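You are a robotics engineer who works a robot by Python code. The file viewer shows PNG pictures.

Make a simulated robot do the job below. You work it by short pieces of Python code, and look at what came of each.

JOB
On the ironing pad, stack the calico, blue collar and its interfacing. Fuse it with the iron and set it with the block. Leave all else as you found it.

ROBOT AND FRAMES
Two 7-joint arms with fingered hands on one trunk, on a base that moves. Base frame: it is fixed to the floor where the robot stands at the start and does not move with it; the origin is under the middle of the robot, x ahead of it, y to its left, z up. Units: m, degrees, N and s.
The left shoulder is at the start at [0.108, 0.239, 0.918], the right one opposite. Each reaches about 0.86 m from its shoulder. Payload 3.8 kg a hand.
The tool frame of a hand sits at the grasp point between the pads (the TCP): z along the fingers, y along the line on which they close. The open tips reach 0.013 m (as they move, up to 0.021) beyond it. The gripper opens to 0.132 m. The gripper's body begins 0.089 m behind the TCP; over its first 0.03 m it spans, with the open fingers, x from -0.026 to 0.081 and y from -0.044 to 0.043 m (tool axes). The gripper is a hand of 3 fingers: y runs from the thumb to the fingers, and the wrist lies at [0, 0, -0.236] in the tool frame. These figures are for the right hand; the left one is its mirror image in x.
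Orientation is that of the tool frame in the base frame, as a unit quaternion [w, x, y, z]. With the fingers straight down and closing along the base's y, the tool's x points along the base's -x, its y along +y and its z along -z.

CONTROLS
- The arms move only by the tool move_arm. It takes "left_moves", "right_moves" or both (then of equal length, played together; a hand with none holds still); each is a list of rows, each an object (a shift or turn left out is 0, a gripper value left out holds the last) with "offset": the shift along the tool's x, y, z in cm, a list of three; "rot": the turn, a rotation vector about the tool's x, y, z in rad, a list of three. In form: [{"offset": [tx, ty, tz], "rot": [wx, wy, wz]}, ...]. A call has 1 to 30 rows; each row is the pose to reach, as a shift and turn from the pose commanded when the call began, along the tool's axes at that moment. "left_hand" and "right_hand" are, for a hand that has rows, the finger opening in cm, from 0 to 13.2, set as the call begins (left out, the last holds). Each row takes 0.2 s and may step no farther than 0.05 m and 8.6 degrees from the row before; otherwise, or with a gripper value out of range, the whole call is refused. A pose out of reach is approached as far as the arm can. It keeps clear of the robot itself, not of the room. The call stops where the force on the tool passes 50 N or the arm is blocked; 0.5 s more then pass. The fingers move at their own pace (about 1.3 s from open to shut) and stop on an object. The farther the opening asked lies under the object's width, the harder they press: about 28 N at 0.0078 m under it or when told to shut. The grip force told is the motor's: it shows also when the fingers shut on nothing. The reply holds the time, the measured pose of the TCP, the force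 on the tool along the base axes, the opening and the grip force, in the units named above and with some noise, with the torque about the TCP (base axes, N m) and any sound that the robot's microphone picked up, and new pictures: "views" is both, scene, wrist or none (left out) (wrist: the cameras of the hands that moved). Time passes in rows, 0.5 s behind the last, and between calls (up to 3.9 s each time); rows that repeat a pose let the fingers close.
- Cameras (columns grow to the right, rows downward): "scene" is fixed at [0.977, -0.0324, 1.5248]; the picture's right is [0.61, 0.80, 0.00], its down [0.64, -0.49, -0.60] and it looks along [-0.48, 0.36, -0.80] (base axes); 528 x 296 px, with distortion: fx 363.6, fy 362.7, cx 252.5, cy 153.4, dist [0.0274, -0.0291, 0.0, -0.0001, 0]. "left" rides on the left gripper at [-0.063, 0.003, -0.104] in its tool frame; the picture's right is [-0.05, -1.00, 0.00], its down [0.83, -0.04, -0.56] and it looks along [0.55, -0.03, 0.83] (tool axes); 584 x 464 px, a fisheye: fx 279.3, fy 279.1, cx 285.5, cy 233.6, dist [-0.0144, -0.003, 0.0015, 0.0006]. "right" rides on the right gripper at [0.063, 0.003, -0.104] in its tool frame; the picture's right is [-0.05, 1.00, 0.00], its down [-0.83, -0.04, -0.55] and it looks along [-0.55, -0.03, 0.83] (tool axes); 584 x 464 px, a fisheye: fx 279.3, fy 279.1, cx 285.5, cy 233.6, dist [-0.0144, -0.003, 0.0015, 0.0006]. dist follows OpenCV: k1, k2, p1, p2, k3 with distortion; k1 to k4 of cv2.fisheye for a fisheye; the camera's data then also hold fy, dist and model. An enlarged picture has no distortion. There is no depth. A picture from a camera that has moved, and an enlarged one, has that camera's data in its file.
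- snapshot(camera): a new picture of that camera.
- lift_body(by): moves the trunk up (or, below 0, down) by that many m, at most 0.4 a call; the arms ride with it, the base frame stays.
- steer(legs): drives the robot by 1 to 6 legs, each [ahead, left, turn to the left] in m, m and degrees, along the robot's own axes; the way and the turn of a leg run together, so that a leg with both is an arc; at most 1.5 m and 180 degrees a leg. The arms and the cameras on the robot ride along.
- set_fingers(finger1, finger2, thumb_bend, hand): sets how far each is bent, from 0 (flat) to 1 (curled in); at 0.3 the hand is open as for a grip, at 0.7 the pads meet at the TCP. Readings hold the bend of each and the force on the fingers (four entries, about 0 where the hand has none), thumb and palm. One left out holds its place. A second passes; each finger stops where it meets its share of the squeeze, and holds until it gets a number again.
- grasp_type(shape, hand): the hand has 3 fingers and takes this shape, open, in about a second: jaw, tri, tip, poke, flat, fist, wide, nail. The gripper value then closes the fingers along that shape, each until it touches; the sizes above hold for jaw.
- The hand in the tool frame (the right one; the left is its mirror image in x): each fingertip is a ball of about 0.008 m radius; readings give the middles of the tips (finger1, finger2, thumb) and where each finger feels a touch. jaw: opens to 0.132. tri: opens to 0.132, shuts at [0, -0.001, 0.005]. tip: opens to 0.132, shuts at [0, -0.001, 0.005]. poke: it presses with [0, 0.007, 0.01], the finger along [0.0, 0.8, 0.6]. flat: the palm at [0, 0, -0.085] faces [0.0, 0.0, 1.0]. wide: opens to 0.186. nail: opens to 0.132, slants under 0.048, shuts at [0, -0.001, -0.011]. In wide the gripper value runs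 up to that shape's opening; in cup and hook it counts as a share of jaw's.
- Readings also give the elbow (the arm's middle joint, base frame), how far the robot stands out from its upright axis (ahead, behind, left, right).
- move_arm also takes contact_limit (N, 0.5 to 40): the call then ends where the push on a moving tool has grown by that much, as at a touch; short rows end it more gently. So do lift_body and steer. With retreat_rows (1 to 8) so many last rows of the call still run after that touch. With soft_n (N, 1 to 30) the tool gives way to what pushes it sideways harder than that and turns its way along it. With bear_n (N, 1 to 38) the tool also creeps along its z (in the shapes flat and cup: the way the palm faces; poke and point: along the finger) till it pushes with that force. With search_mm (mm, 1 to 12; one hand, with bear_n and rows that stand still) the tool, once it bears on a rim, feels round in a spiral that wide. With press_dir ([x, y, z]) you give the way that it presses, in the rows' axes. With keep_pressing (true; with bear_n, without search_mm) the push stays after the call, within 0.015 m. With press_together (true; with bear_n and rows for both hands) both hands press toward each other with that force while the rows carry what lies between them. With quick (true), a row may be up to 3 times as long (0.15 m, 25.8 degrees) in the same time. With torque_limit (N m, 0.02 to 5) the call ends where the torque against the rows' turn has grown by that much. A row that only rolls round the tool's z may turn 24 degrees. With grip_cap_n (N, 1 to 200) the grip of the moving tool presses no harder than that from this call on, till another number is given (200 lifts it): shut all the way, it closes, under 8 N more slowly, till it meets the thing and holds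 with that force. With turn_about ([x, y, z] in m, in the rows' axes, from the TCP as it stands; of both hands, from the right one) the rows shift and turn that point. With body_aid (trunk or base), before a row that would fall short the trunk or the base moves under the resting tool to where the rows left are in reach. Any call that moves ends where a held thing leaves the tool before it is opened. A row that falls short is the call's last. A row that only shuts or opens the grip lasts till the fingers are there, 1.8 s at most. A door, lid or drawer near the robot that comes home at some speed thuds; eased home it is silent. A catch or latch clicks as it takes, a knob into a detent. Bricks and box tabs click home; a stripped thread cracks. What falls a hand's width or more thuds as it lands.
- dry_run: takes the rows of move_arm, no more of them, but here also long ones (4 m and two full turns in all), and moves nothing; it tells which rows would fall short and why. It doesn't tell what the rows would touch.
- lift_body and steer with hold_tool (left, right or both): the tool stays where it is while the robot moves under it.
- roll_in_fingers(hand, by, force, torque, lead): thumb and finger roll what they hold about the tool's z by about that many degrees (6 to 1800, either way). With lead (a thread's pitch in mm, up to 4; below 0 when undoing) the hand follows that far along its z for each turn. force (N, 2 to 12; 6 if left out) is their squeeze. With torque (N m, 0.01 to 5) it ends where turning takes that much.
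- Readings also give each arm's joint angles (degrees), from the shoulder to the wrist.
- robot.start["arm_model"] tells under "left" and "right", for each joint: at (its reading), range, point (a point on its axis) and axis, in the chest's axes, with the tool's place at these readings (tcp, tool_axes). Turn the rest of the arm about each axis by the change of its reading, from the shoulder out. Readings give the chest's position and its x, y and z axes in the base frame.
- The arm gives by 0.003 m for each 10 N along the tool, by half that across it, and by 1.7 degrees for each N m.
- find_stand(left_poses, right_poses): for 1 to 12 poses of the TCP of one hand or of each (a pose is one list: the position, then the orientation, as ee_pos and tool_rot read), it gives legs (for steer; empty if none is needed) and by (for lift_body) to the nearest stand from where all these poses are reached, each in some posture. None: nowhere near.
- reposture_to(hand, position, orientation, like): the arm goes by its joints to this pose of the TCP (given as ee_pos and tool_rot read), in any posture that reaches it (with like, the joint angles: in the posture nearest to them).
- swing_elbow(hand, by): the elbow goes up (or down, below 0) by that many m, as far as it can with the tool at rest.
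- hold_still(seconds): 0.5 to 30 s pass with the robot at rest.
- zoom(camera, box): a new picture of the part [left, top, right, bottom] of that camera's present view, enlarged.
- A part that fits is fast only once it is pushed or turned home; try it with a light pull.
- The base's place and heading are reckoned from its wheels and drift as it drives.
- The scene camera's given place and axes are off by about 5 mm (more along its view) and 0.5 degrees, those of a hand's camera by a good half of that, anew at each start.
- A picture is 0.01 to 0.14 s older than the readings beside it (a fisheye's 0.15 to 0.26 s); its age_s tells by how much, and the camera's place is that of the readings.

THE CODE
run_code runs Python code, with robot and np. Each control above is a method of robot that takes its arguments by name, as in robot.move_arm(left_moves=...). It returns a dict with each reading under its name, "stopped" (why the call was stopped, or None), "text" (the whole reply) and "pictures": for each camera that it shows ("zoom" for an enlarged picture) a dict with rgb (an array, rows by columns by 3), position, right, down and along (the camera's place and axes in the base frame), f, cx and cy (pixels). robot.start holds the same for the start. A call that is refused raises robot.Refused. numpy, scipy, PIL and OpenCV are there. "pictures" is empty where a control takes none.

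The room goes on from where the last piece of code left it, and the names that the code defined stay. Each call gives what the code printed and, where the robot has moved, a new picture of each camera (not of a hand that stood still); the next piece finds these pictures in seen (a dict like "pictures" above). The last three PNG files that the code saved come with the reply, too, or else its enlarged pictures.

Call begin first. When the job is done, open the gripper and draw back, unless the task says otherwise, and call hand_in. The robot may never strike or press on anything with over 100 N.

Request:
begin()

```text
The code runs in /workdir/runs/start0.
clock: 0.0
left_ee_pos: [0.3659, 0.4621, 0.957]
left_tool_rot: [0.0, 0.001, 1.0, 0.0]
left_ft_force: [-0.5, -0.2, -0.2]
left_moment: [0.03, -0.01, 0.0]
left_finger_gap: 0.1319
left_grasp_force: 0.1
left_shape: jaw
left_bend: [0.3, 0.3, 0.3]
left_finger forces: [0.0, 0.1, 0.0, 0.0, 0.0, 0.1]
left_fingertips: [[-0.0121, 0.0749, 0.0051], [0.0118, 0.0739, 0.0049], [0.0003, -0.0749, 0.0039]]
left_joint angles: [69.9, 145.2, -27.7, 101.3, -43.4, 94.6, -85.9]
left_elbow: [0.0706, 0.4646, 1.1488]
right_ee_pos: [0.4364, 0.0498, 0.9534]
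right_tool_rot: [0.0, 0.001, 1.0, 0.0]
right_ft_force: [-0.4, 0.5, -0.4]
right_moment: [0.0, -0.01, 0.01]
right_finger_gap: 0.1317
right_grasp_force: 0.2
right_shape: jaw
right_bend: [0.3, 0.3, 0.3]
right_finger forces: [0.1, 0.0, 0.0, 0.0, 0.1, 0.0]
right_fingertips: [[0.0125, 0.0741, 0.0041], [-0.0116, 0.0731, 0.0054], [0.0003, -0.0747, 0.0037]]
right_joint angles: [143.7, 32.9, -55.4, 85.6, 108.5, -115.2, 2.2]
right_elbow: [0.4177, -0.2155, 1.055]
trunk travel left (down, up): [-0.225, 0.257]
robot x, y, heading: [0.0022, -0.0012, -0.1]
stands out: [0.501, 0.301, 0.546, 0.299]
chest position: [0.0699, 0.0003, 0.932]
chest axes: [[0.8015, 0.0, -0.598], [0.0, 1.0, 0.0], [0.598, 0.0, 0.8015]]
at 0 s; pictures: scene, right, left
```

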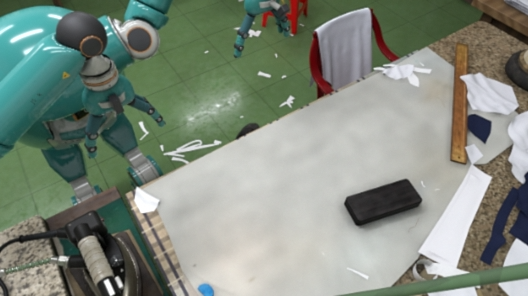

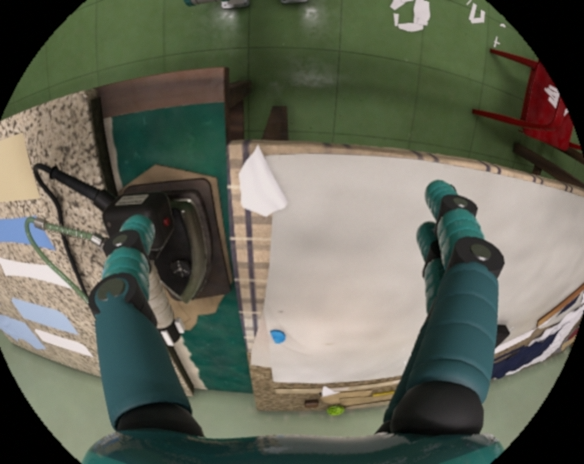

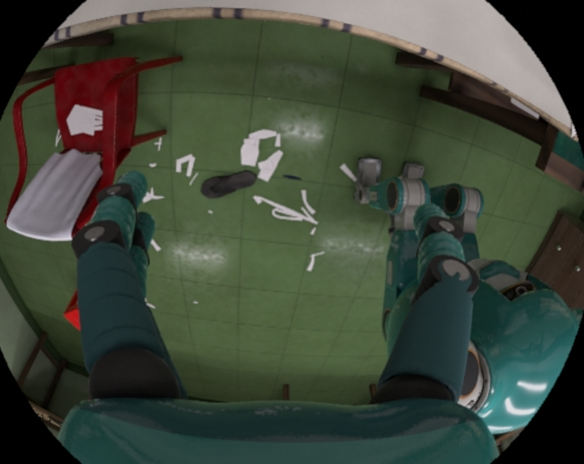

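```python
import numpy as np, cv2
from PIL import Image
print(robot.start.keys())
for k,p in robot.start['pictures'].items():
    print(k,{a:b for a,b in p.items() if a!='rgb'})
print(robot.start['arm_model'])
def save(p,name,s=1):
    im=Image.fromarray(p['rgb'])
    if s!=1: im=im.resize((int(im.width*s),int(im.height*s)),Image.LANCZOS)
    im.save(name)
save(robot.start['pictures']['scene'],'s.png',3)
save(robot.start['pictures']['right'],'r.png',2.5)
```

```text
dict_keys(['stopped', 'text', 'clock', 'left_ee_pos', 'left_tool_rot', 'left_ft_force', 'left_moment', 'left_finger_gap', 'left_grasp_force', 'left_shape', 'left_bend', 'left_finger forces', 'left_fingertips', 'left_joint angles', 'left_elbow', 'right_ee_pos', 'right_tool_rot', 'right_ft_force', 'right_moment', 'right_finger_gap', 'right_grasp_force', 'right_shape', 'right_bend', 'right_finger forces', 'right_fingertips', 'right_joint angles', 'right_elbow', 'trunk travel left (down, up)', 'robot x, y, heading', 'stands out', 'chest position', 'chest axes', 'pictures', 'arm_model'])
scene {'position': array([ 0.977 , -0.0324,  1.5248]), 'right': array([0.6051, 0.7962, 0.    ]), 'down': array([ 0.6388, -0.4855, -0.5969]), 'along': array([-0.4752,  0.3612, -0.8023]), 'f': 363.6, 'cx': 252.5, 'cy': 153.4, 'fy': 362.7, 'dist': array([ 0.0274, -0.0291,  0.    , -0.0001,  0.    ]), 'model': 'radial', 'age_s': 0.106}
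right {'position': array([0.3749, 0.0554, 1.0573]), 'right': array([ 5.360e-02,  9.986e-01, -2.000e-04]), 'down': array([ 0.8304, -0.0445,  0.5554]), 'along': array([ 0.5546, -0.03  , -0.8316]), 'f': 279.3, 'cx': 285.5, 'cy': 233.6, 'fy': 279.1, 'dist': array([-0.0144, -0.003 ,  0.0015,  0.0006]), 'model': 'fisheye', 'age_s': 0.201}
left {'position': array([0.4288, 0.4647, 1.0634]), 'right': array([ 0.0497, -0.9987, -0.001 ]), 'down': array([-0.8308, -0.0419,  0.555 ]), 'along': array([-0.5543, -0.0268, -0.8319]), 'f': 279.3, 'cx': 285.5, 'cy': 233.6, 'fy': 279.1, 'dist': array([-0.0144, -0.003 ,  0.0015,  0.0006]), 'model': 'fisheye', 'age_s': 0.202}
{'left': {'at': [69.92, 145.24, -27.67, 101.34, -43.41, 94.61, -85.93], 'range': [[-66.0, 170.0], [-23.0, 147.0], [-147.0, 147.0], [2.0, 144.0], [-164.0, 164.0], [-115.0, 115.0], [-172.0, 172.0]], 'point': [[0.02, 0.1739, 0.0], [0.0392, 0.239, 0.0128], [-0.0168, 0.3057, 0.0549], [-0.1283, 0.4633, 0.1755], [-0.07, 0.4768, 0.2552], [0.0815, 0.4622, 0.3886], [0.1144, 0.4622, 0.3445]], 'axis': [[0.0, -0.9553, -0.2955], [0.3434, -0.2775, 0.8972], [0.5788, -0.6898, -0.4349], [0.4955, 0.7211, -0.4842], [-0.7488, 0.0721, -0.6588], [0.0574, 0.9974, 0.0439], [-0.598, -0.0009, 0.8015]], 'slides': [False, False, False, False, False, False, False], 'tcp': [0.2229, 0.4624, 0.1991], 'tool_axes': [[-0.8015, 0.0013, -0.598], [0.0005, 1.0, 0.0015], [0.598, 0.0009, -0.8015]]}, 'right': {'at': [143.73, 32.95, -55.43, 85.59, 108.48, -115.16, 2.2], 'range': [[-66.0, 170.0], [-23.0, 147.0], [-147.0, 147.0], [2.0, 144.0], [-164.0, 164.0], [-115.0, 115.0], [-172.0, 172.0]], 'point': [[0.02, -0.1739, 0.0], [0.0321, -0.232, 0.0352], [0.0871, -0.2349, 0.1147], [0.206, -0.2148, 0.3077], [0.1968, -0.1317, 0.3619], [0.14, 0.0514, 0.4269], [0.1729, 0.0514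, 0.3828]], 'axis': [[0.0, -0.9553, 0.2955], [0.8063, -0.1748, -0.5651], [0.5693, -0.0301, 0.8216], [-0.7551, -0.4145, 0.508], [-0.2805, 0.9046, 0.3211], [0.8014, 0.0366, 0.597], [0.5974, -0.0001, -0.8019]], 'slides': [False, False, False, False, False, False, False], 'tcp': [0.2812, 0.0514, 0.2374], 'tool_axes': [[-0.8019, 0.0018, -0.5974], [0.0015, 1.0, 0.001], [0.5974, -0.0001, -0.8019]]}}
at 0 s; pictures: s.png, r.png
```

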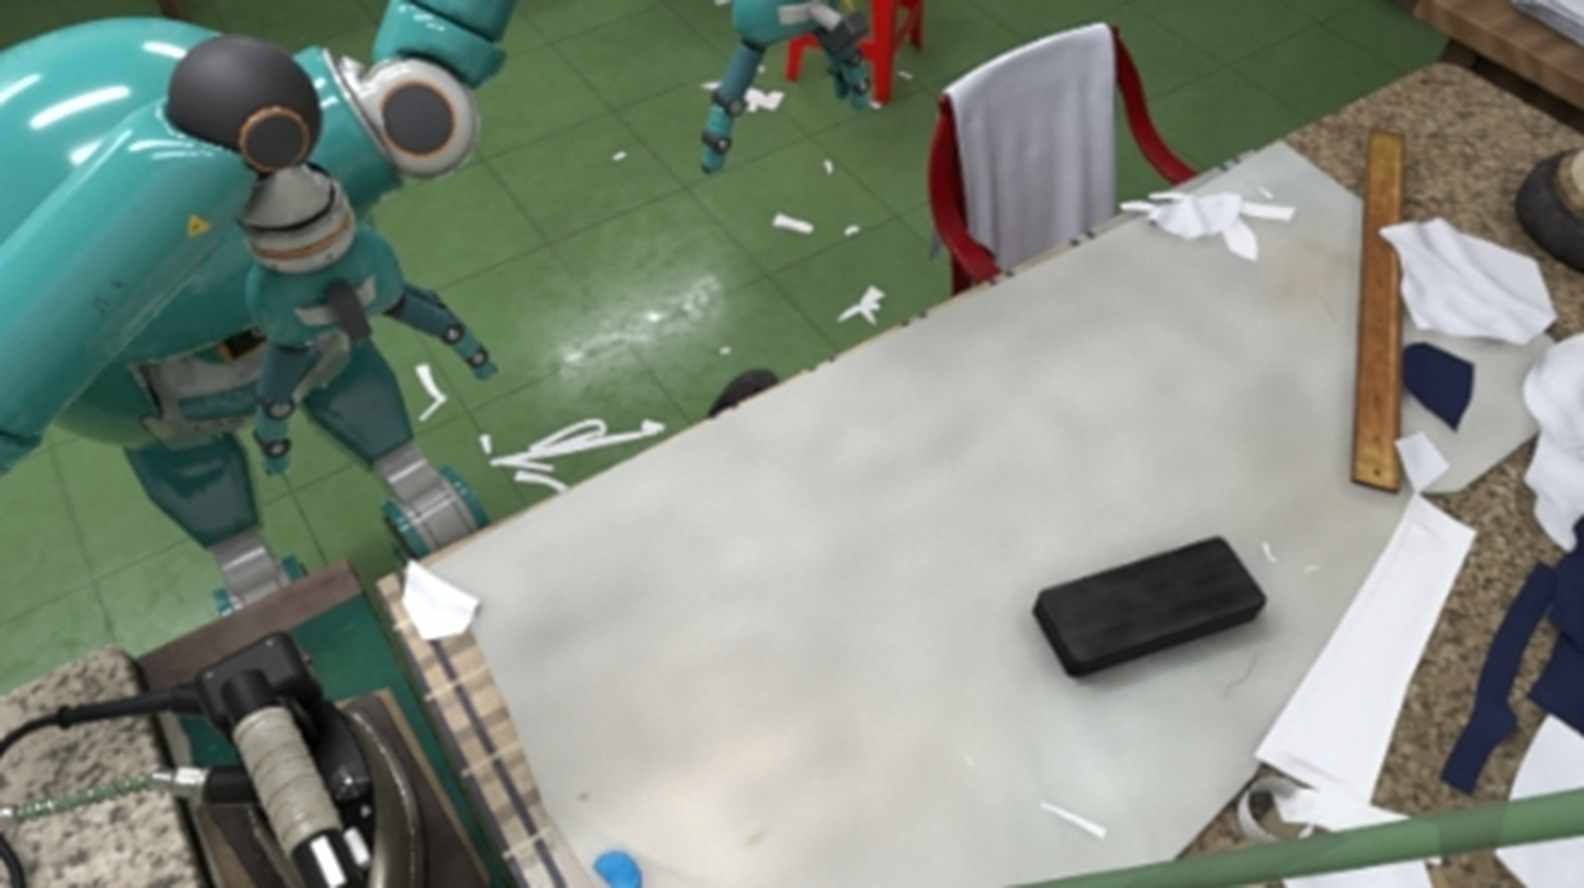

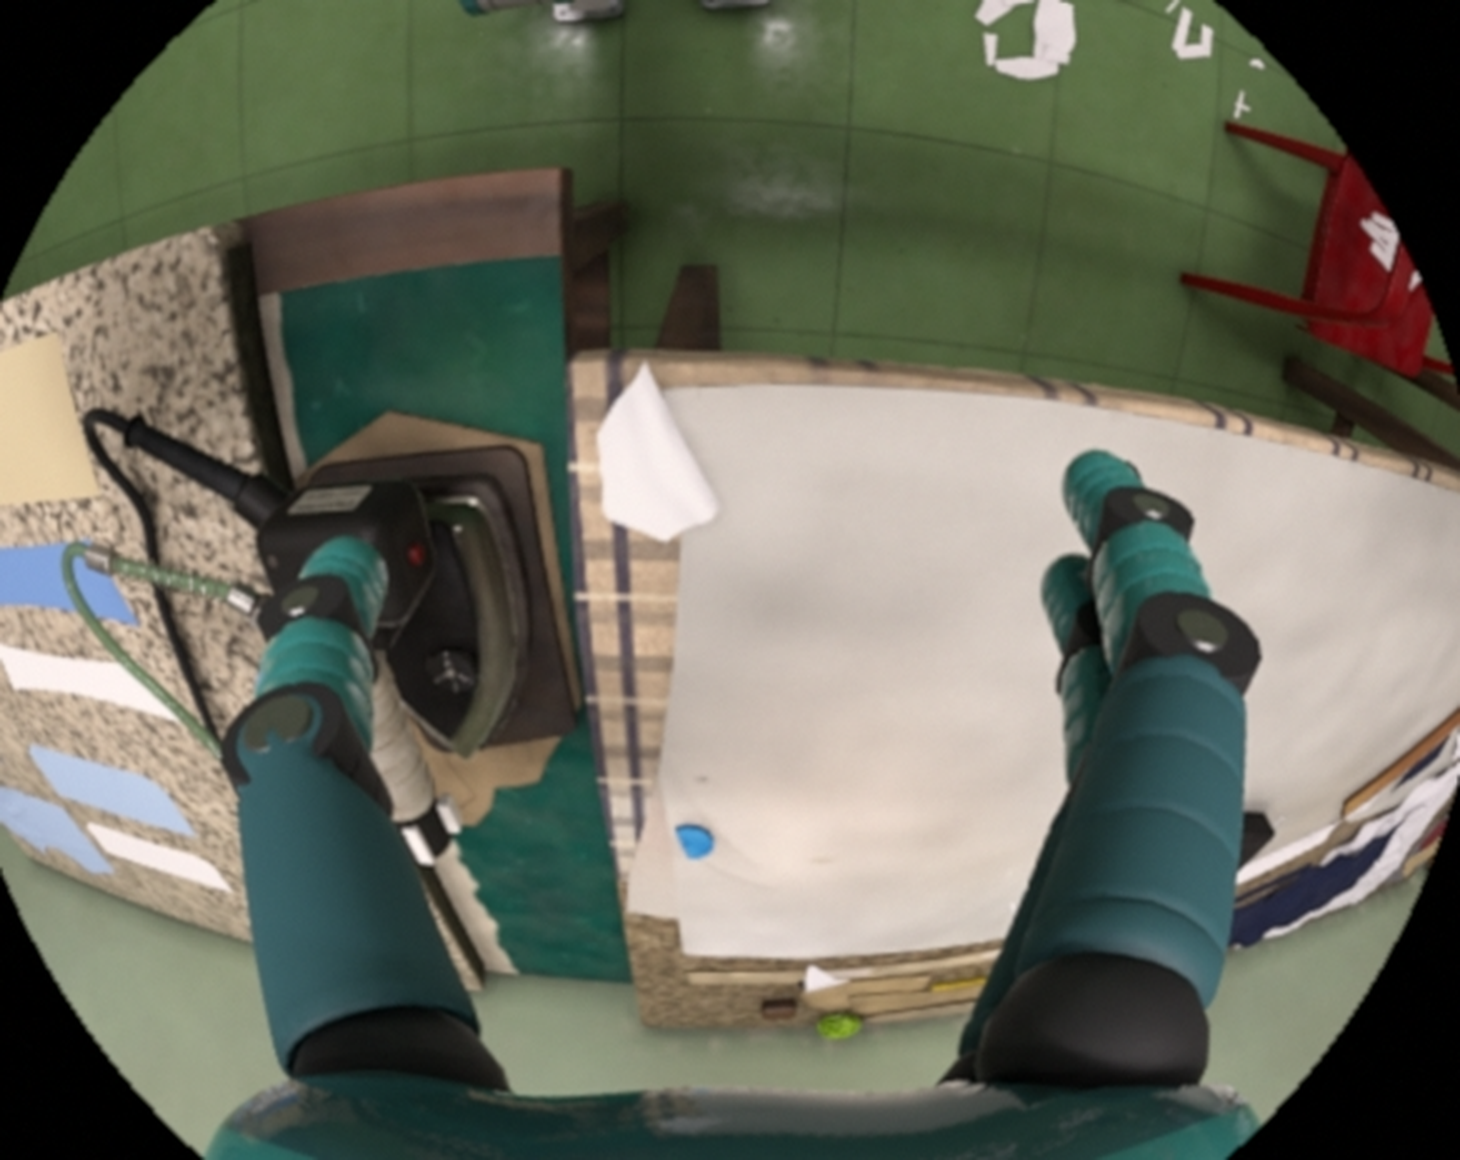

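```python
from scipy.spatial.transform import Rotation as Rot
def ray(p,u,v):
    fx=p['f']; fy=p.get('fy',fx)
    K=np.array([[fx,0,p['cx']],[0,fy,p['cy']],[0,0,1.]])
    pt=np.array([[[u,v]]],float)
    m=p.get('model')
    if m=='fisheye':
        xd=(u-p['cx'])/fx; yd=(v-p['cy'])/fy
        td=np.hypot(xd,yd); th=td; k=p['dist']
        for _ in range(20):
            th=td/(1+k[0]*th**2+k[1]*th**4+k[2]*th**6+k[3]*th**8)
        s=np.sin(th)/max(td,1e-9)
        d=np.array([xd*s,yd*s,np.cos(th)])
    elif m=='radial':
        x,y=cv2.undistortPoints(pt,K,np.array(p['dist']))[0,0]; d=np.array([x,y,1.])
    else:
        d=np.array([(u-p['cx'])/fx,(v-p['cy'])/fy,1.])
    w=d[0]*np.array(p['right'])+d[1]*np.array(p['down'])+d[2]*np.array(p['along'])
    return np.array(p['position']),w/np.linalg.norm(w)
def onz(p,u,v,z):
    o,d=ray(p,u,v); return o+d*(z-o[2])/d[2]
def proj(p,P):
    P=np.asarray(P,float); D=P-np.array(p['position'])
    x=D@np.array(p['right']); y=D@np.array(p['down']); z=D@np.array(p['along'])
    fx=p['f']; fy=p.get('fy',fx); m=p.get('model')
    if m=='fisheye':
        r=np.hypot(x,y); th=np.arctan2(r,z); k=p['dist']
        td=th*(1+k[0]*th**2+k[1]*th**4+k[2]*th**6+k[3]*th**8)
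        s=td/np.maximum(r,1e-9); return np.stack([p['cx']+fx*x*s,p['cy']+fy*y*s],-1)
    z=np.where(z>1e-3,z,1e-3)
    a=x/z; b=y/z
    if m=='radial':
        k=p['dist']; r2=np.minimum(a*a+b*b,2.0); g=1+k[0]*r2+k[1]*r2**2+k[4]*r2**3
        a,b=a*g+2*k[2]*a*b+k[3]*(r2+2*a*a), b*g+k[2]*(r2+2*b*b)+2*k[3]*a*b
    return np.stack([p['cx']+fx*a,p['cy']+fy*b],-1)
def tri(obs):
    A=np.zeros((3,3)); b=np.zeros(3); R=[]
    for p,u,v in obs:
        o,d=ray(p,u,v); M=np.eye(3)-np.outer(d,d); A+=M; b+=M@o; R.append((o,M))
    X=np.linalg.solve(A,b); return X,[round(float(np.linalg.norm(M@(X-o))),4) for o,M in R]
def ortho(p,z,x0,x1,y0,y1,res=0.001,grid=0.05,name=None):
    # picture: up=+x, left=+y
    xs=np.arange(x1,x0,-res); ys=np.arange(y1,y0,-res)
    X,Y=np.meshgrid(xs,ys,indexing='ij')
    uv=proj(p,np.stack([X,Y,np.full_like(X,z)],-1)).astype(np.float32)
    im=cv2.remap(p['rgb'],uv[...,0],uv[...,1],cv2.INTER_CUBIC)
    im=np.ascontiguousarray(im); raw=im.copy()
    if grid:
        ov=im.copy()
        for x in np.arange(np.ceil(x0/grid)*grid,x1,grid):
            r=int(round((x1-x)/res)); cv2.line(ov,(0,r),(im.shape[1],r),(255,255,0),1)
        for y in np.arange(np.ceil(y0/grid)*grid,y1,grid):
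            c=int(round((y1-y)/res)); cv2.line(ov,(c,0),(c,im.shape[0]),(255,255,0),1)
        im=cv2.addWeighted(im,0.7,ov,0.3,0)
        for x in np.arange(np.ceil(x0/grid)*grid,x1,grid):
            r=int(round((x1-x)/res)); cv2.putText(im,'%.2f'%x,(2,r-2),0,0.4,(255,0,0),1)
        for y in np.arange(np.ceil(y0/grid)*grid,y1,grid):
            c=int(round((y1-y)/res)); cv2.putText(im,'%.2f'%y,(c+2,12),0,0.4,(255,0,0),1)
    if name: Image.fromarray(im).save(name)
    return raw
S0=robot.start['pictures']['scene']; R0=robot.start['pictures']['right']; L0=robot.start['pictures']['left']
print('blue chalk',tri([(S0,618/3-.33,870/3-.33),(R0,694/2.5-.3,841/2.5-.3)]))
print('scrap tip',tri([(S0,411/3-.33,560/3-.33),(R0,646/2.5-.3,363/2.5-.3)]))
print('scrap r',tri([(S0,481/3-.33,603/3-.33),(R0,719/2.5-.3,511/2.5-.3)]))
print('wood corner',tri([(S0,350/3-.33,561/3-.33),(R0,568/2.5-.3,170/2.5-.3)]))
print('spot',tri([(S0,583/3-.33,797/3-.33),(R0,701/2.5-.3,778/2.5-.3)]))
print('hose fitting',tri([(S0,187/3-.33,782/3-.33),(R0,240/2.5-.3,600/2.5-.3)]))
print('cord',tri([(S0,66/3-.33,717/3-.33),(R0,135/2.5-.3,432/2.5-.3)]))
print('white tab',tri([(S0,328/3-.33,862/3-.33),(R0,420/2.5-.3,845/2.5-.3)]))
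z=robot.zoom(camera='right',box=[0,100,140,380]); save(z['pictures']['zoom'],'z1.png',2)
z=robot.zoom(camera='right',box=[80,150,260,360]); save(z['pictures']['zoom'],'z2.png',2)
z=robot.zoom(camera='scene',box=[0,180,170,296]); save(z['pictures']['zoom'],'z3.png',2)
print({a:b for a,b in z['pictures']['zoom'].items() if a!='rgb'}, z['pictures']['zoom']['rgb'].shape)
```

```text
blue chalk (array([0.75236608, 0.02231582, 0.79049295]), [0.0006, 0.0006])
scrap tip (array([0.44903463, 0.02350684, 0.78302568]), [0.0002, 0.0002])
scrap r (array([0.51786966, 0.04898151, 0.78440242]), [0.0007, 0.0007])
wood corner (array([ 0.36510725, -0.01397452,  0.70910571]), [0.0004, 0.0004])
spot (array([0.69489513, 0.03040644, 0.78450371]), [0.0003, 0.0003])
hose fitting (array([ 0.53319883, -0.18184332,  0.81735166]), [0.0094, 0.0094])
cord (array([ 0.43646751, -0.22795155,  0.80944429]), [0.0031, 0.0031])
white tab (array([ 0.66499315, -0.11698381,  0.85984395]), [0.0005, 0.0005])
{'position': array([ 0.977 , -0.0324,  1.5248]), 'right': array([0.6051, 0.7962, 0.    ]), 'down': array([ 0.6388, -0.4855, -0.5969]), 'along': array([-0.4752,  0.3612, -0.8023]), 'f': 929.9, 'cx': 689.8, 'cy': -67.9, 'age_s': 0.106} (296, 528, 3)
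at 0 s; pictures: z1.png, z2.png, z3.png
```

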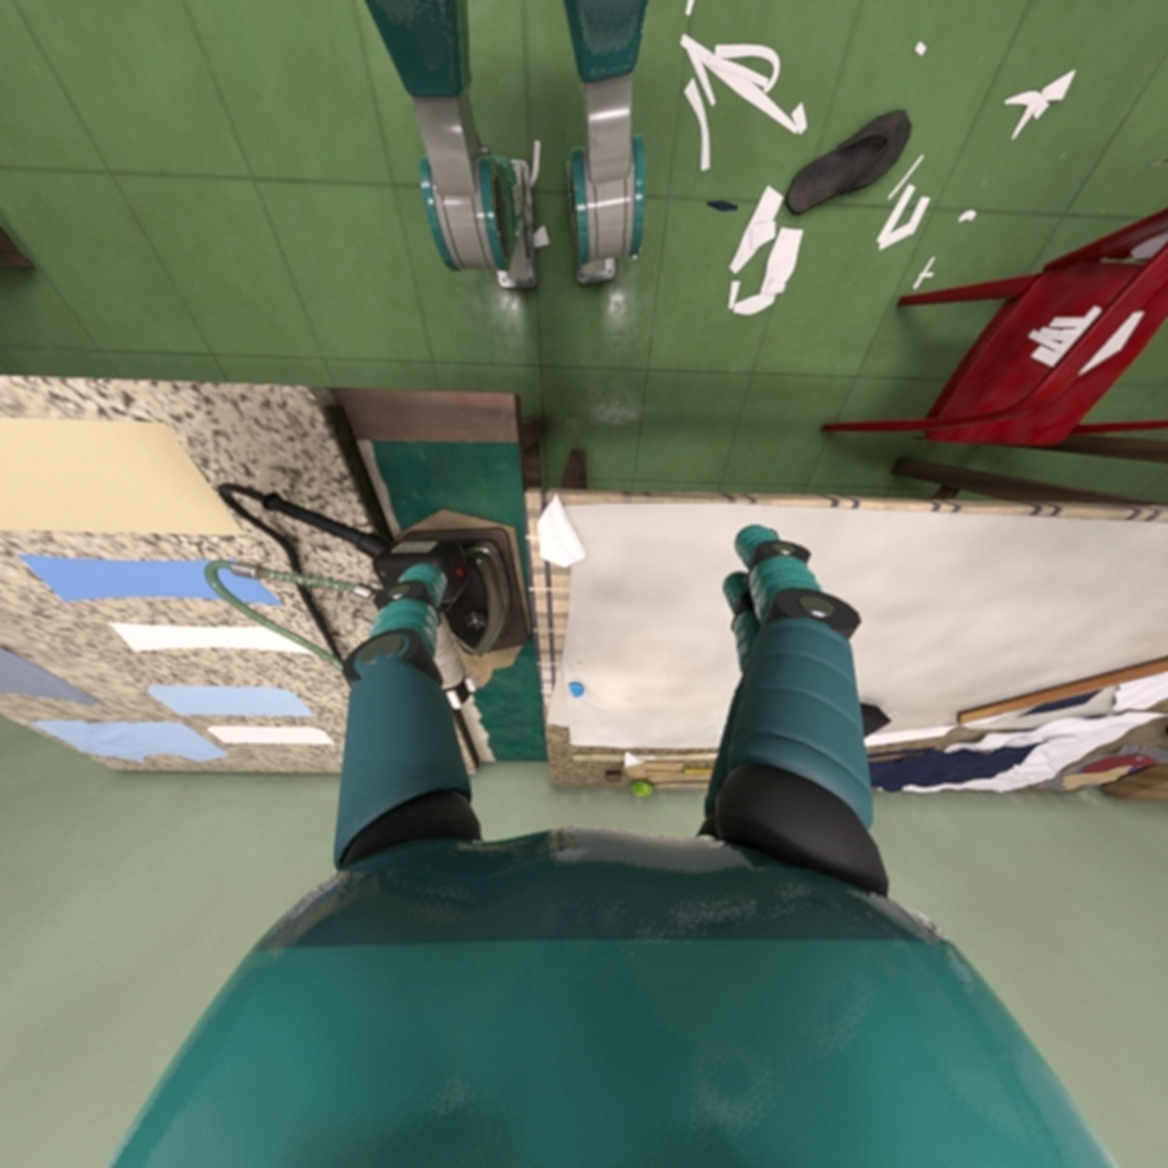

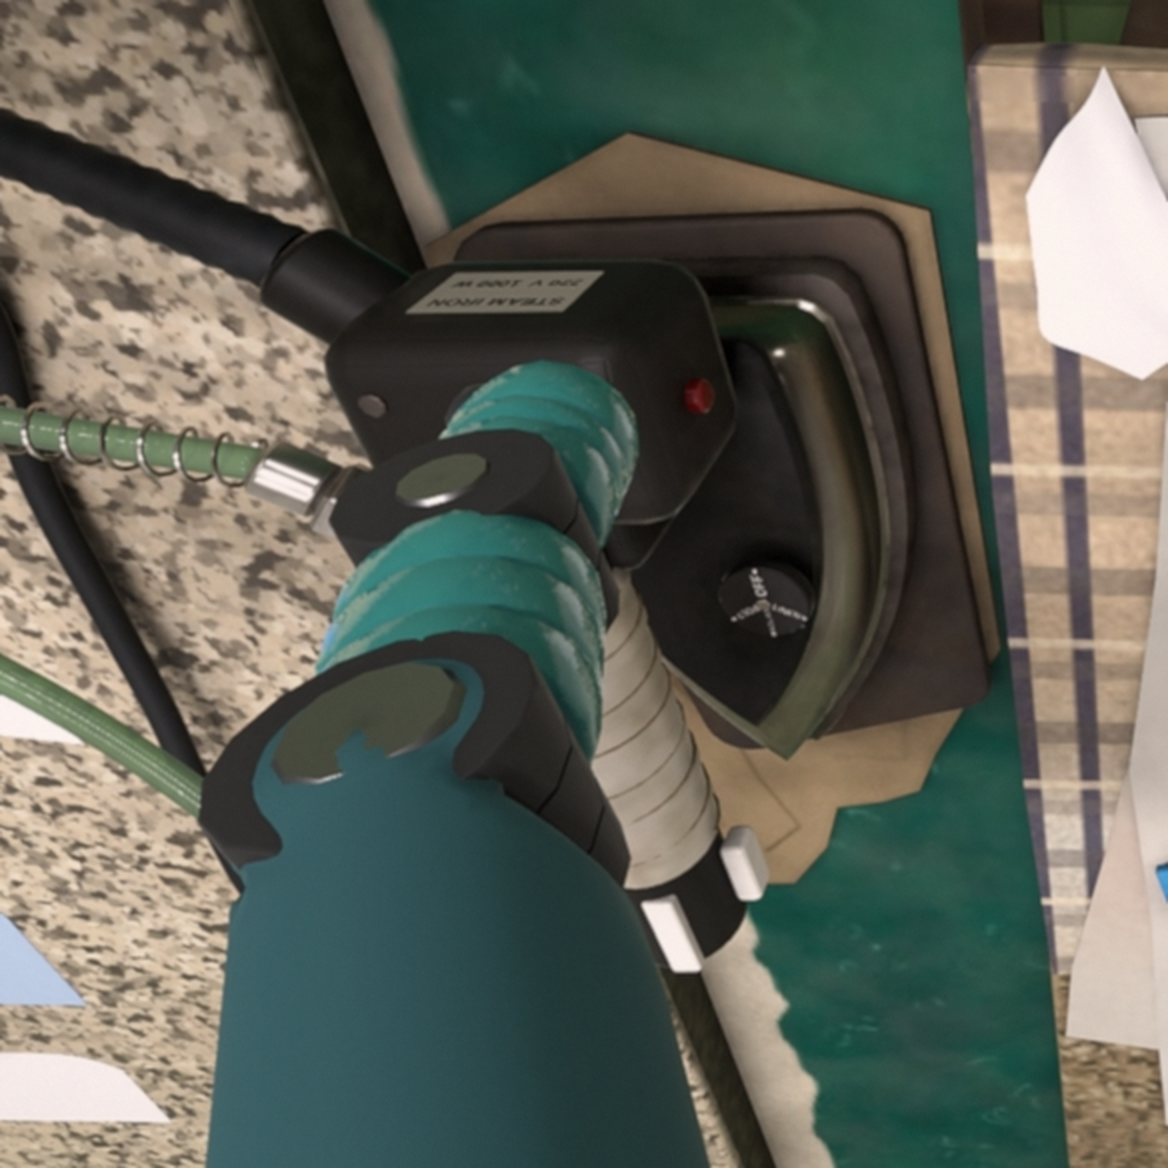

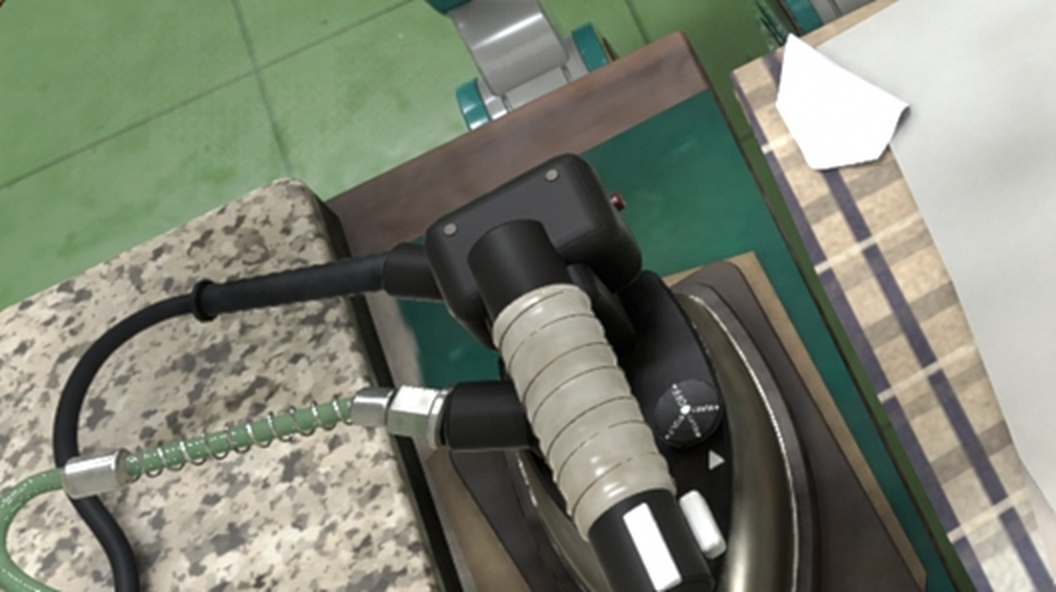

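```python
z=robot.zoom(camera='scene',box=[85,240,140,280]); save(z['pictures']['zoom'],'z1.png',2.5)
z=robot.zoom(camera='right',box=[160,245,205,290]); save(z['pictures']['zoom'],'z2.png',2)
z=robot.zoom(camera='right',box=[110,185,185,250]); save(z['pictures']['zoom'],'z3.png',2)
```

```text
at 0 s; pictures: z1.png, z2.png, z3.png
```

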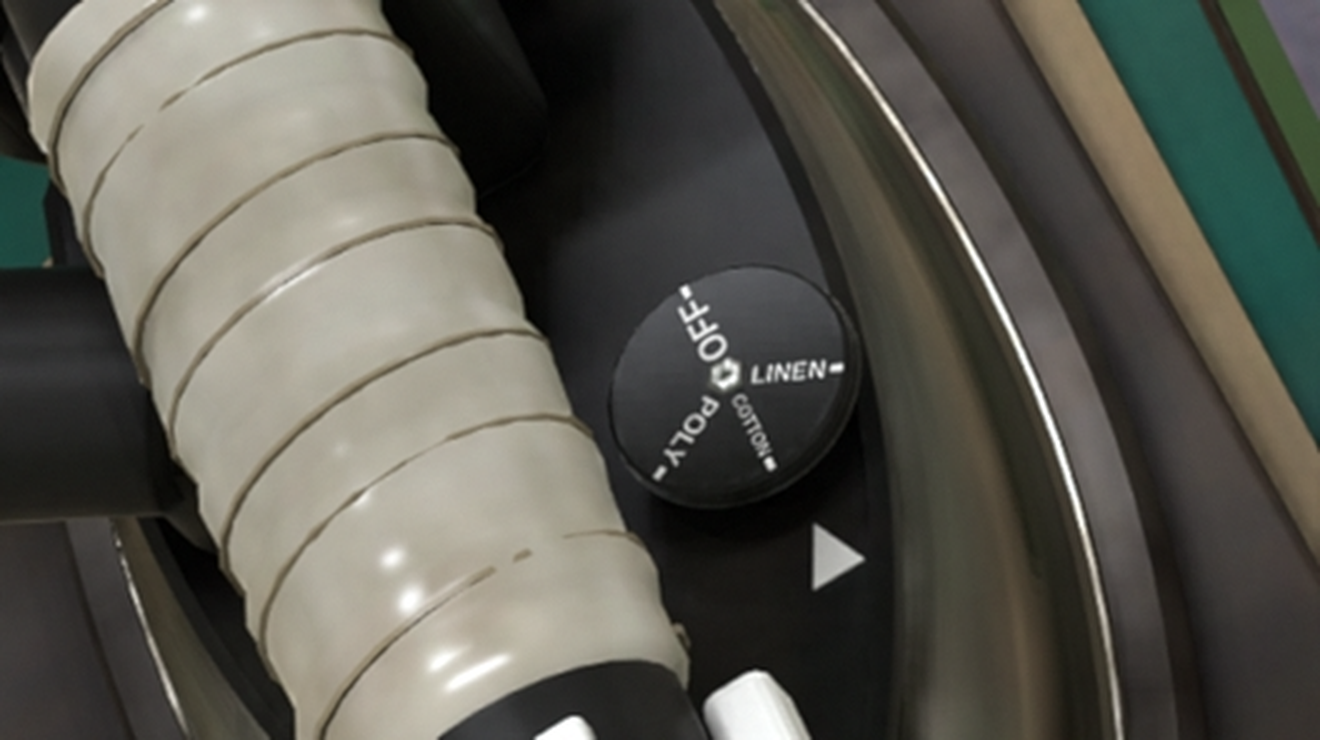

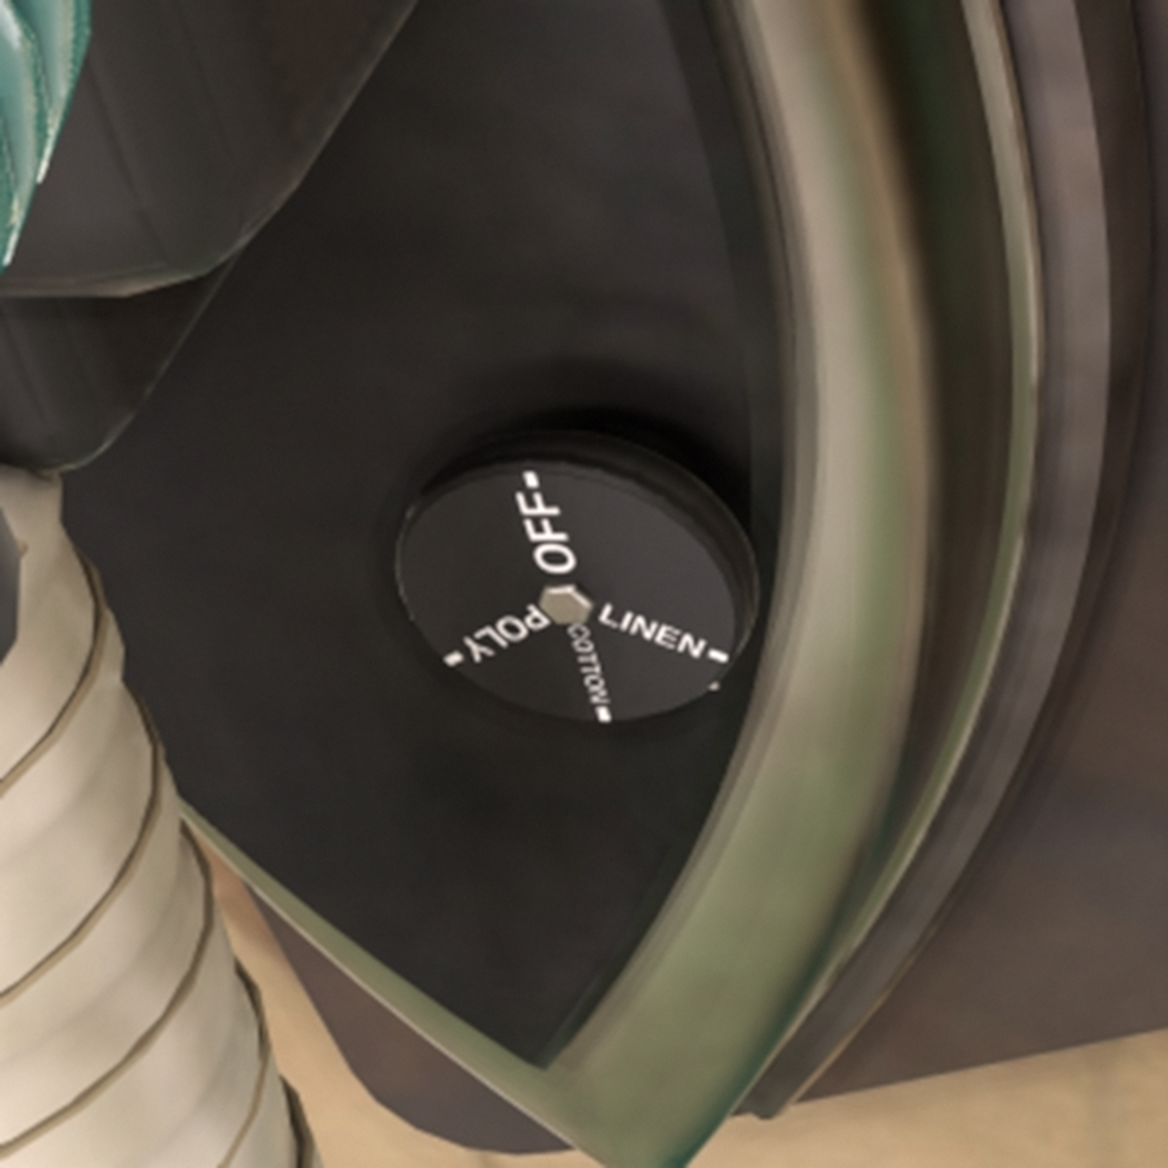

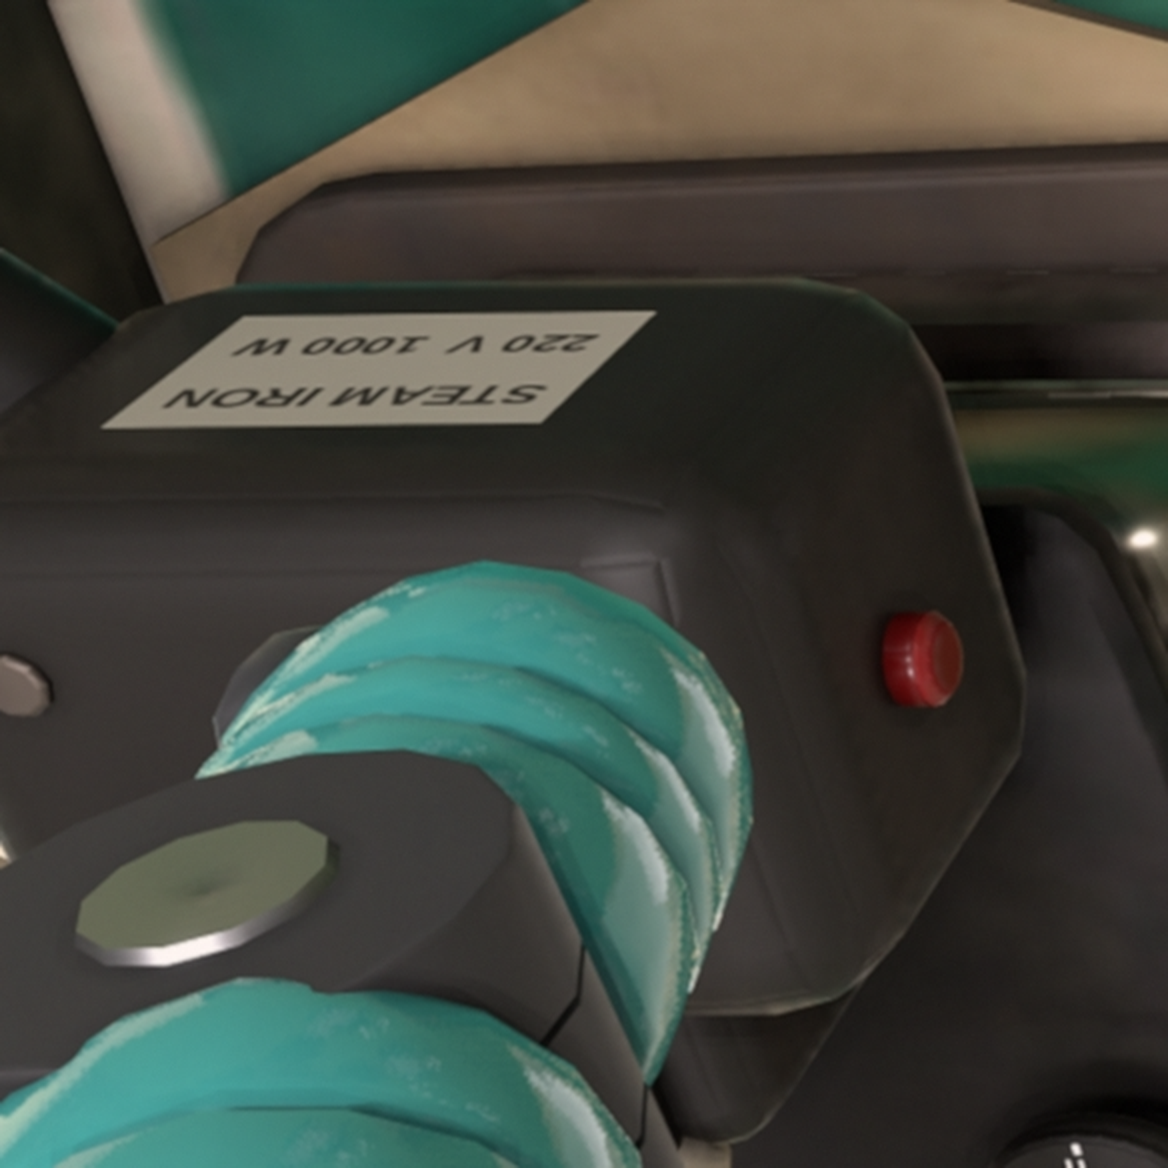

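```python
st=dict(robot.start)
def upd(r):
    global st
    for k,v in r.items():
        if k not in('pictures',): st[k]=v
    return r
def q2R(q): return Rot.from_quat([q[1],q[2],q[3],q[0]]).as_matrix()
def R2q(R):
    x,y,z,w=Rot.from_matrix(R).as_quat(); return [float(w),float(x),float(y),float(z)]
def pose(h): return np.array(st[h+'_ee_pos'],float), q2R(st[h+'_tool_rot'])
RD=np.diag([-1.,1,-1])
def Rz(a): return Rot.from_euler('z',a,degrees=True).as_matrix()
def Ry(a): return Rot.from_euler('y',a,degrees=True).as_matrix()
def Rx(a): return Rot.from_euler('x',a,degrees=True).as_matrix()
def mkrows(h,wps,step=0.035,astep=7,hold=0):
    p0,Ra=pose(h); rows=[]; pp,Rp=p0,Ra
    for P,R in wps:
        P=pp if P is None else np.array(P,float); R=Rp if R is None else R
        rv=Rot.from_matrix(Rp.T@R).as_rotvec()
        n=max(1,int(np.ceil(np.linalg.norm(P-pp)/step-1e-6)),int(np.ceil(np.degrees(np.linalg.norm(rv))/astep-1e-6)))
        for i in range(1,n+1):
            t=i/n; p=pp+(P-pp)*t; Ri=Rp@Rot.from_rotvec(rv*t).as_matrix()
            rows.append({'offset':[float(a) for a in Ra.T@(p-p0)*100],'rot':[float(a) for a in Rot.from_matrix(Ra.T@Ri).as_rotvec()]})
        pp,Rp=P,R
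    rows+= [rows[-1]]*hold
    return rows
def show(h,r=None):
    print('t=%.1f'%st['clock'],h,'pos',np.round(st[h+'_ee_pos'],4),'q',np.round(st[h+'_tool_rot'],3),'F',st[h+'_ft_force'],'M',st[h+'_moment'],'gap',st[h+'_finger_gap'],'grip',st[h+'_grasp_force'],'stop',st.get('stopped'))
    if r is not None:
        for l in r['text'].split('\n'):
            if ':' not in l or l.split(':')[0] not in r: print('   |',l)
def go(h,P=None,R=None,wps=None,step=0.035,astep=7,hold=0,grip=None,quiet=False,**kw):
    rows=mkrows(h,wps or [(P,R)],step,astep,hold)
    assert len(rows)<=30,len(rows)
    a={h+'_moves':rows}
    if grip is not None: a[h+'_hand']=grip
    r=upd(robot.move_arm(**a,**kw))
    if not quiet: show(h,r)
    return r
def dry(h,P=None,R=None,wps=None,step=0.1,astep=25):
    r=robot.dry_run(**{h+'_moves':mkrows(h,wps or [(P,R)],step,astep)}); print(r['text']); return r
def snap(c): return robot.snapshot(camera=c)['pictures'][c]
def zoom(c,box): return robot.zoom(camera=c,box=[int(b) for b in box])['pictures']['zoom']
dry('right',wps=[([0.40,0.0,1.12],RD),([0.40,-0.35,1.12],RD)])
```

```text
right hand would fall short: row 2, 3, 4, 5, 6 (row 2: joint 1, 6 at its end (1 is at the shoulder); short by 0.037 m and 0.0 degrees; the last pose is in reach with the trunk moved by 0.05 m; with body_aid the robot looks for a place from which the rows are in reach)
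right fingertips at the last pose, as now bent (base frame): [[0.388, -0.274, 1.115], [0.412, -0.274, 1.115], [0.4, -0.423, 1.116]]
at 0 s; pictures: scene
```

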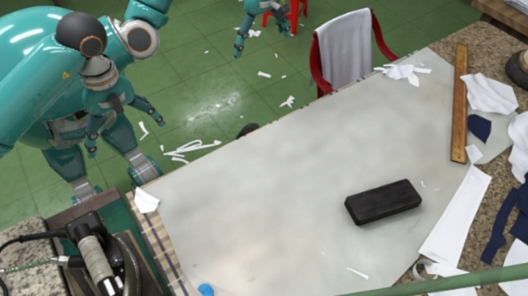

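```python
r=upd(robot.lift_body(by=0.2)); print(r['text'])
```

```text
clock: 3.0
left_ee_pos: [0.3663, 0.4638, 1.1564]
left_tool_rot: [0.0, 0.001, 1.0, 0.0]
left_ft_force: [0.5, -0.1, -0.1]
left_moment: [-0.03, 0.02, 0.0]
left_finger_gap: 0.1319
left_grasp_force: 0.1
left_shape: jaw
left_bend: [0.3, 0.3, 0.3]
left_finger forces: [0.0, 0.1, 0.1, 0.1, 0.1, 0.0]
left_fingertips: [[-0.0121, 0.0749, 0.0051], [0.0118, 0.0739, 0.0049], [0.0003, -0.0749, 0.0039]]
left_joint angles: [37.2, 123.3, 2.9, 92.8, -56.0, 106.0, -75.3]
left_elbow: [0.0897, 0.5112, 1.2945]
right_ee_pos: [0.438, 0.0514, 1.1529]
right_tool_rot: [-0.004, 0.002, 1.0, -0.001]
right_ft_force: [0.6, -0.4, -0.1]
right_moment: [0.01, 0.02, -0.01]
right_finger_gap: 0.1317
right_grasp_force: 0.1
right_shape: jaw
right_bend: [0.3, 0.3, 0.3]
right_finger forces: [0.0, 0.1, 0.0, 0.0, 0.0, 0.0]
right_fingertips: [[0.0125, 0.0741, 0.0041], [-0.0116, 0.0731, 0.0054], [0.0003, -0.0747, 0.0037]]
right_joint angles: [127.8, 28.2, -54.5, 75.2, 104.4, -115.4, -8.0]
right_elbow: [0.3708, -0.2073, 1.2549]
trunk travel left (down, up): [-0.425, 0.057]
robot x, y, heading: [0.0023, -0.0012, -0.1]
stands out: [0.48, 0.28, 0.584, 0.299]
chest position: [0.0244, -0.0007, 1.1267]
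chest axes: [[0.9368, -0.0001, -0.3498], [0.0, 1.0, -0.0002], [0.3498, 0.0001, 0.9368]]
at 3 s; pictures: scene, right, left
```

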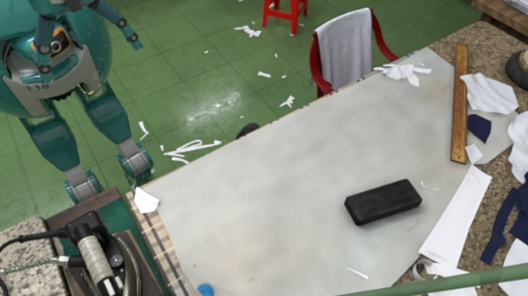

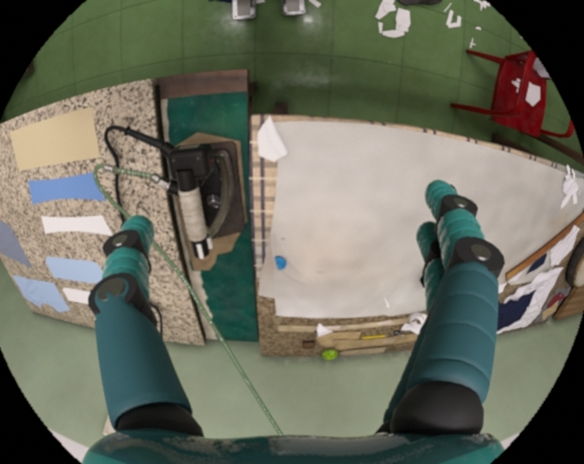

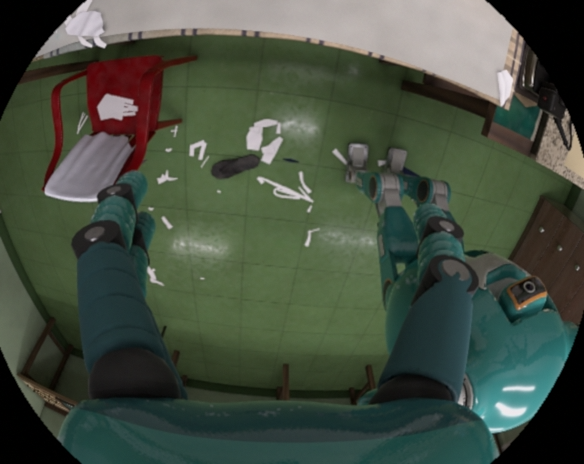

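```python
R1=seen['right']
ortho(R1,0.77,0.25,1.2,-1.1,0.1,res=0.001,name='o.png')
dry('right',[0.5,-0.05,1.25],Ry(-65)@RD)
```

```text
every row is in reach
right fingertips at the last pose, as now bent (base frame): [[0.497, 0.024, 1.238], [0.507, 0.024, 1.26], [0.502, -0.125, 1.249]]
at 3 s; pictures: scene, o.png
```

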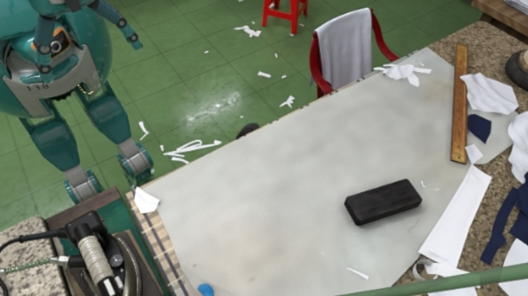

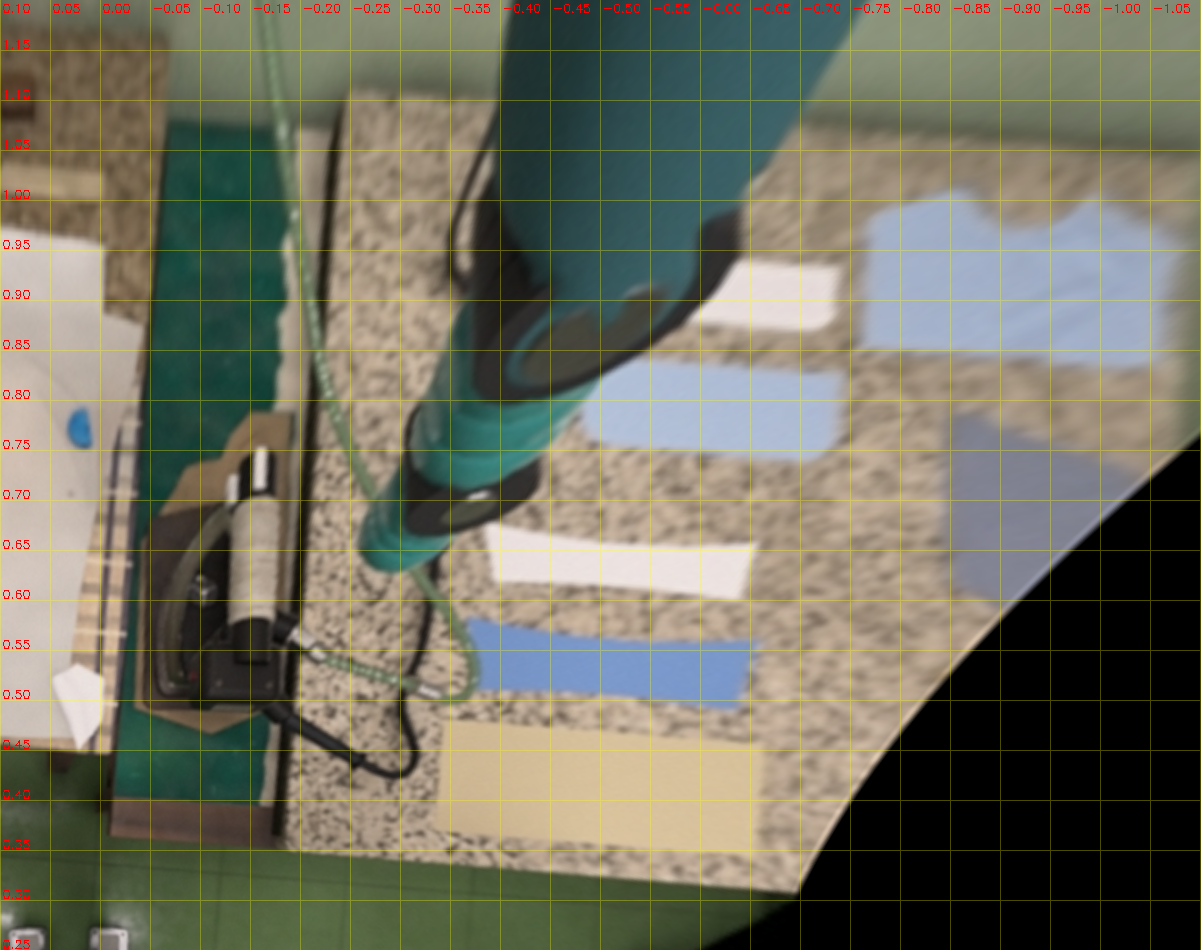

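```python
r=go('right',[0.47,0.0,1.25],Ry(-65)@RD,views='wrist')
R2=r['pictures']['right']; save(R2,'r.png',2.5)
```

```text
t=5.5 right pos [ 0.4662 -0.      1.2508] q [ 0.54  -0.002  0.842  0.002] F [0.5, 0.1, 1.1] M [0.0, 0.01, 0.01] gap 0.1317 grip 0.1 stop None
at 5 s; pictures: scene, right, r.png
```

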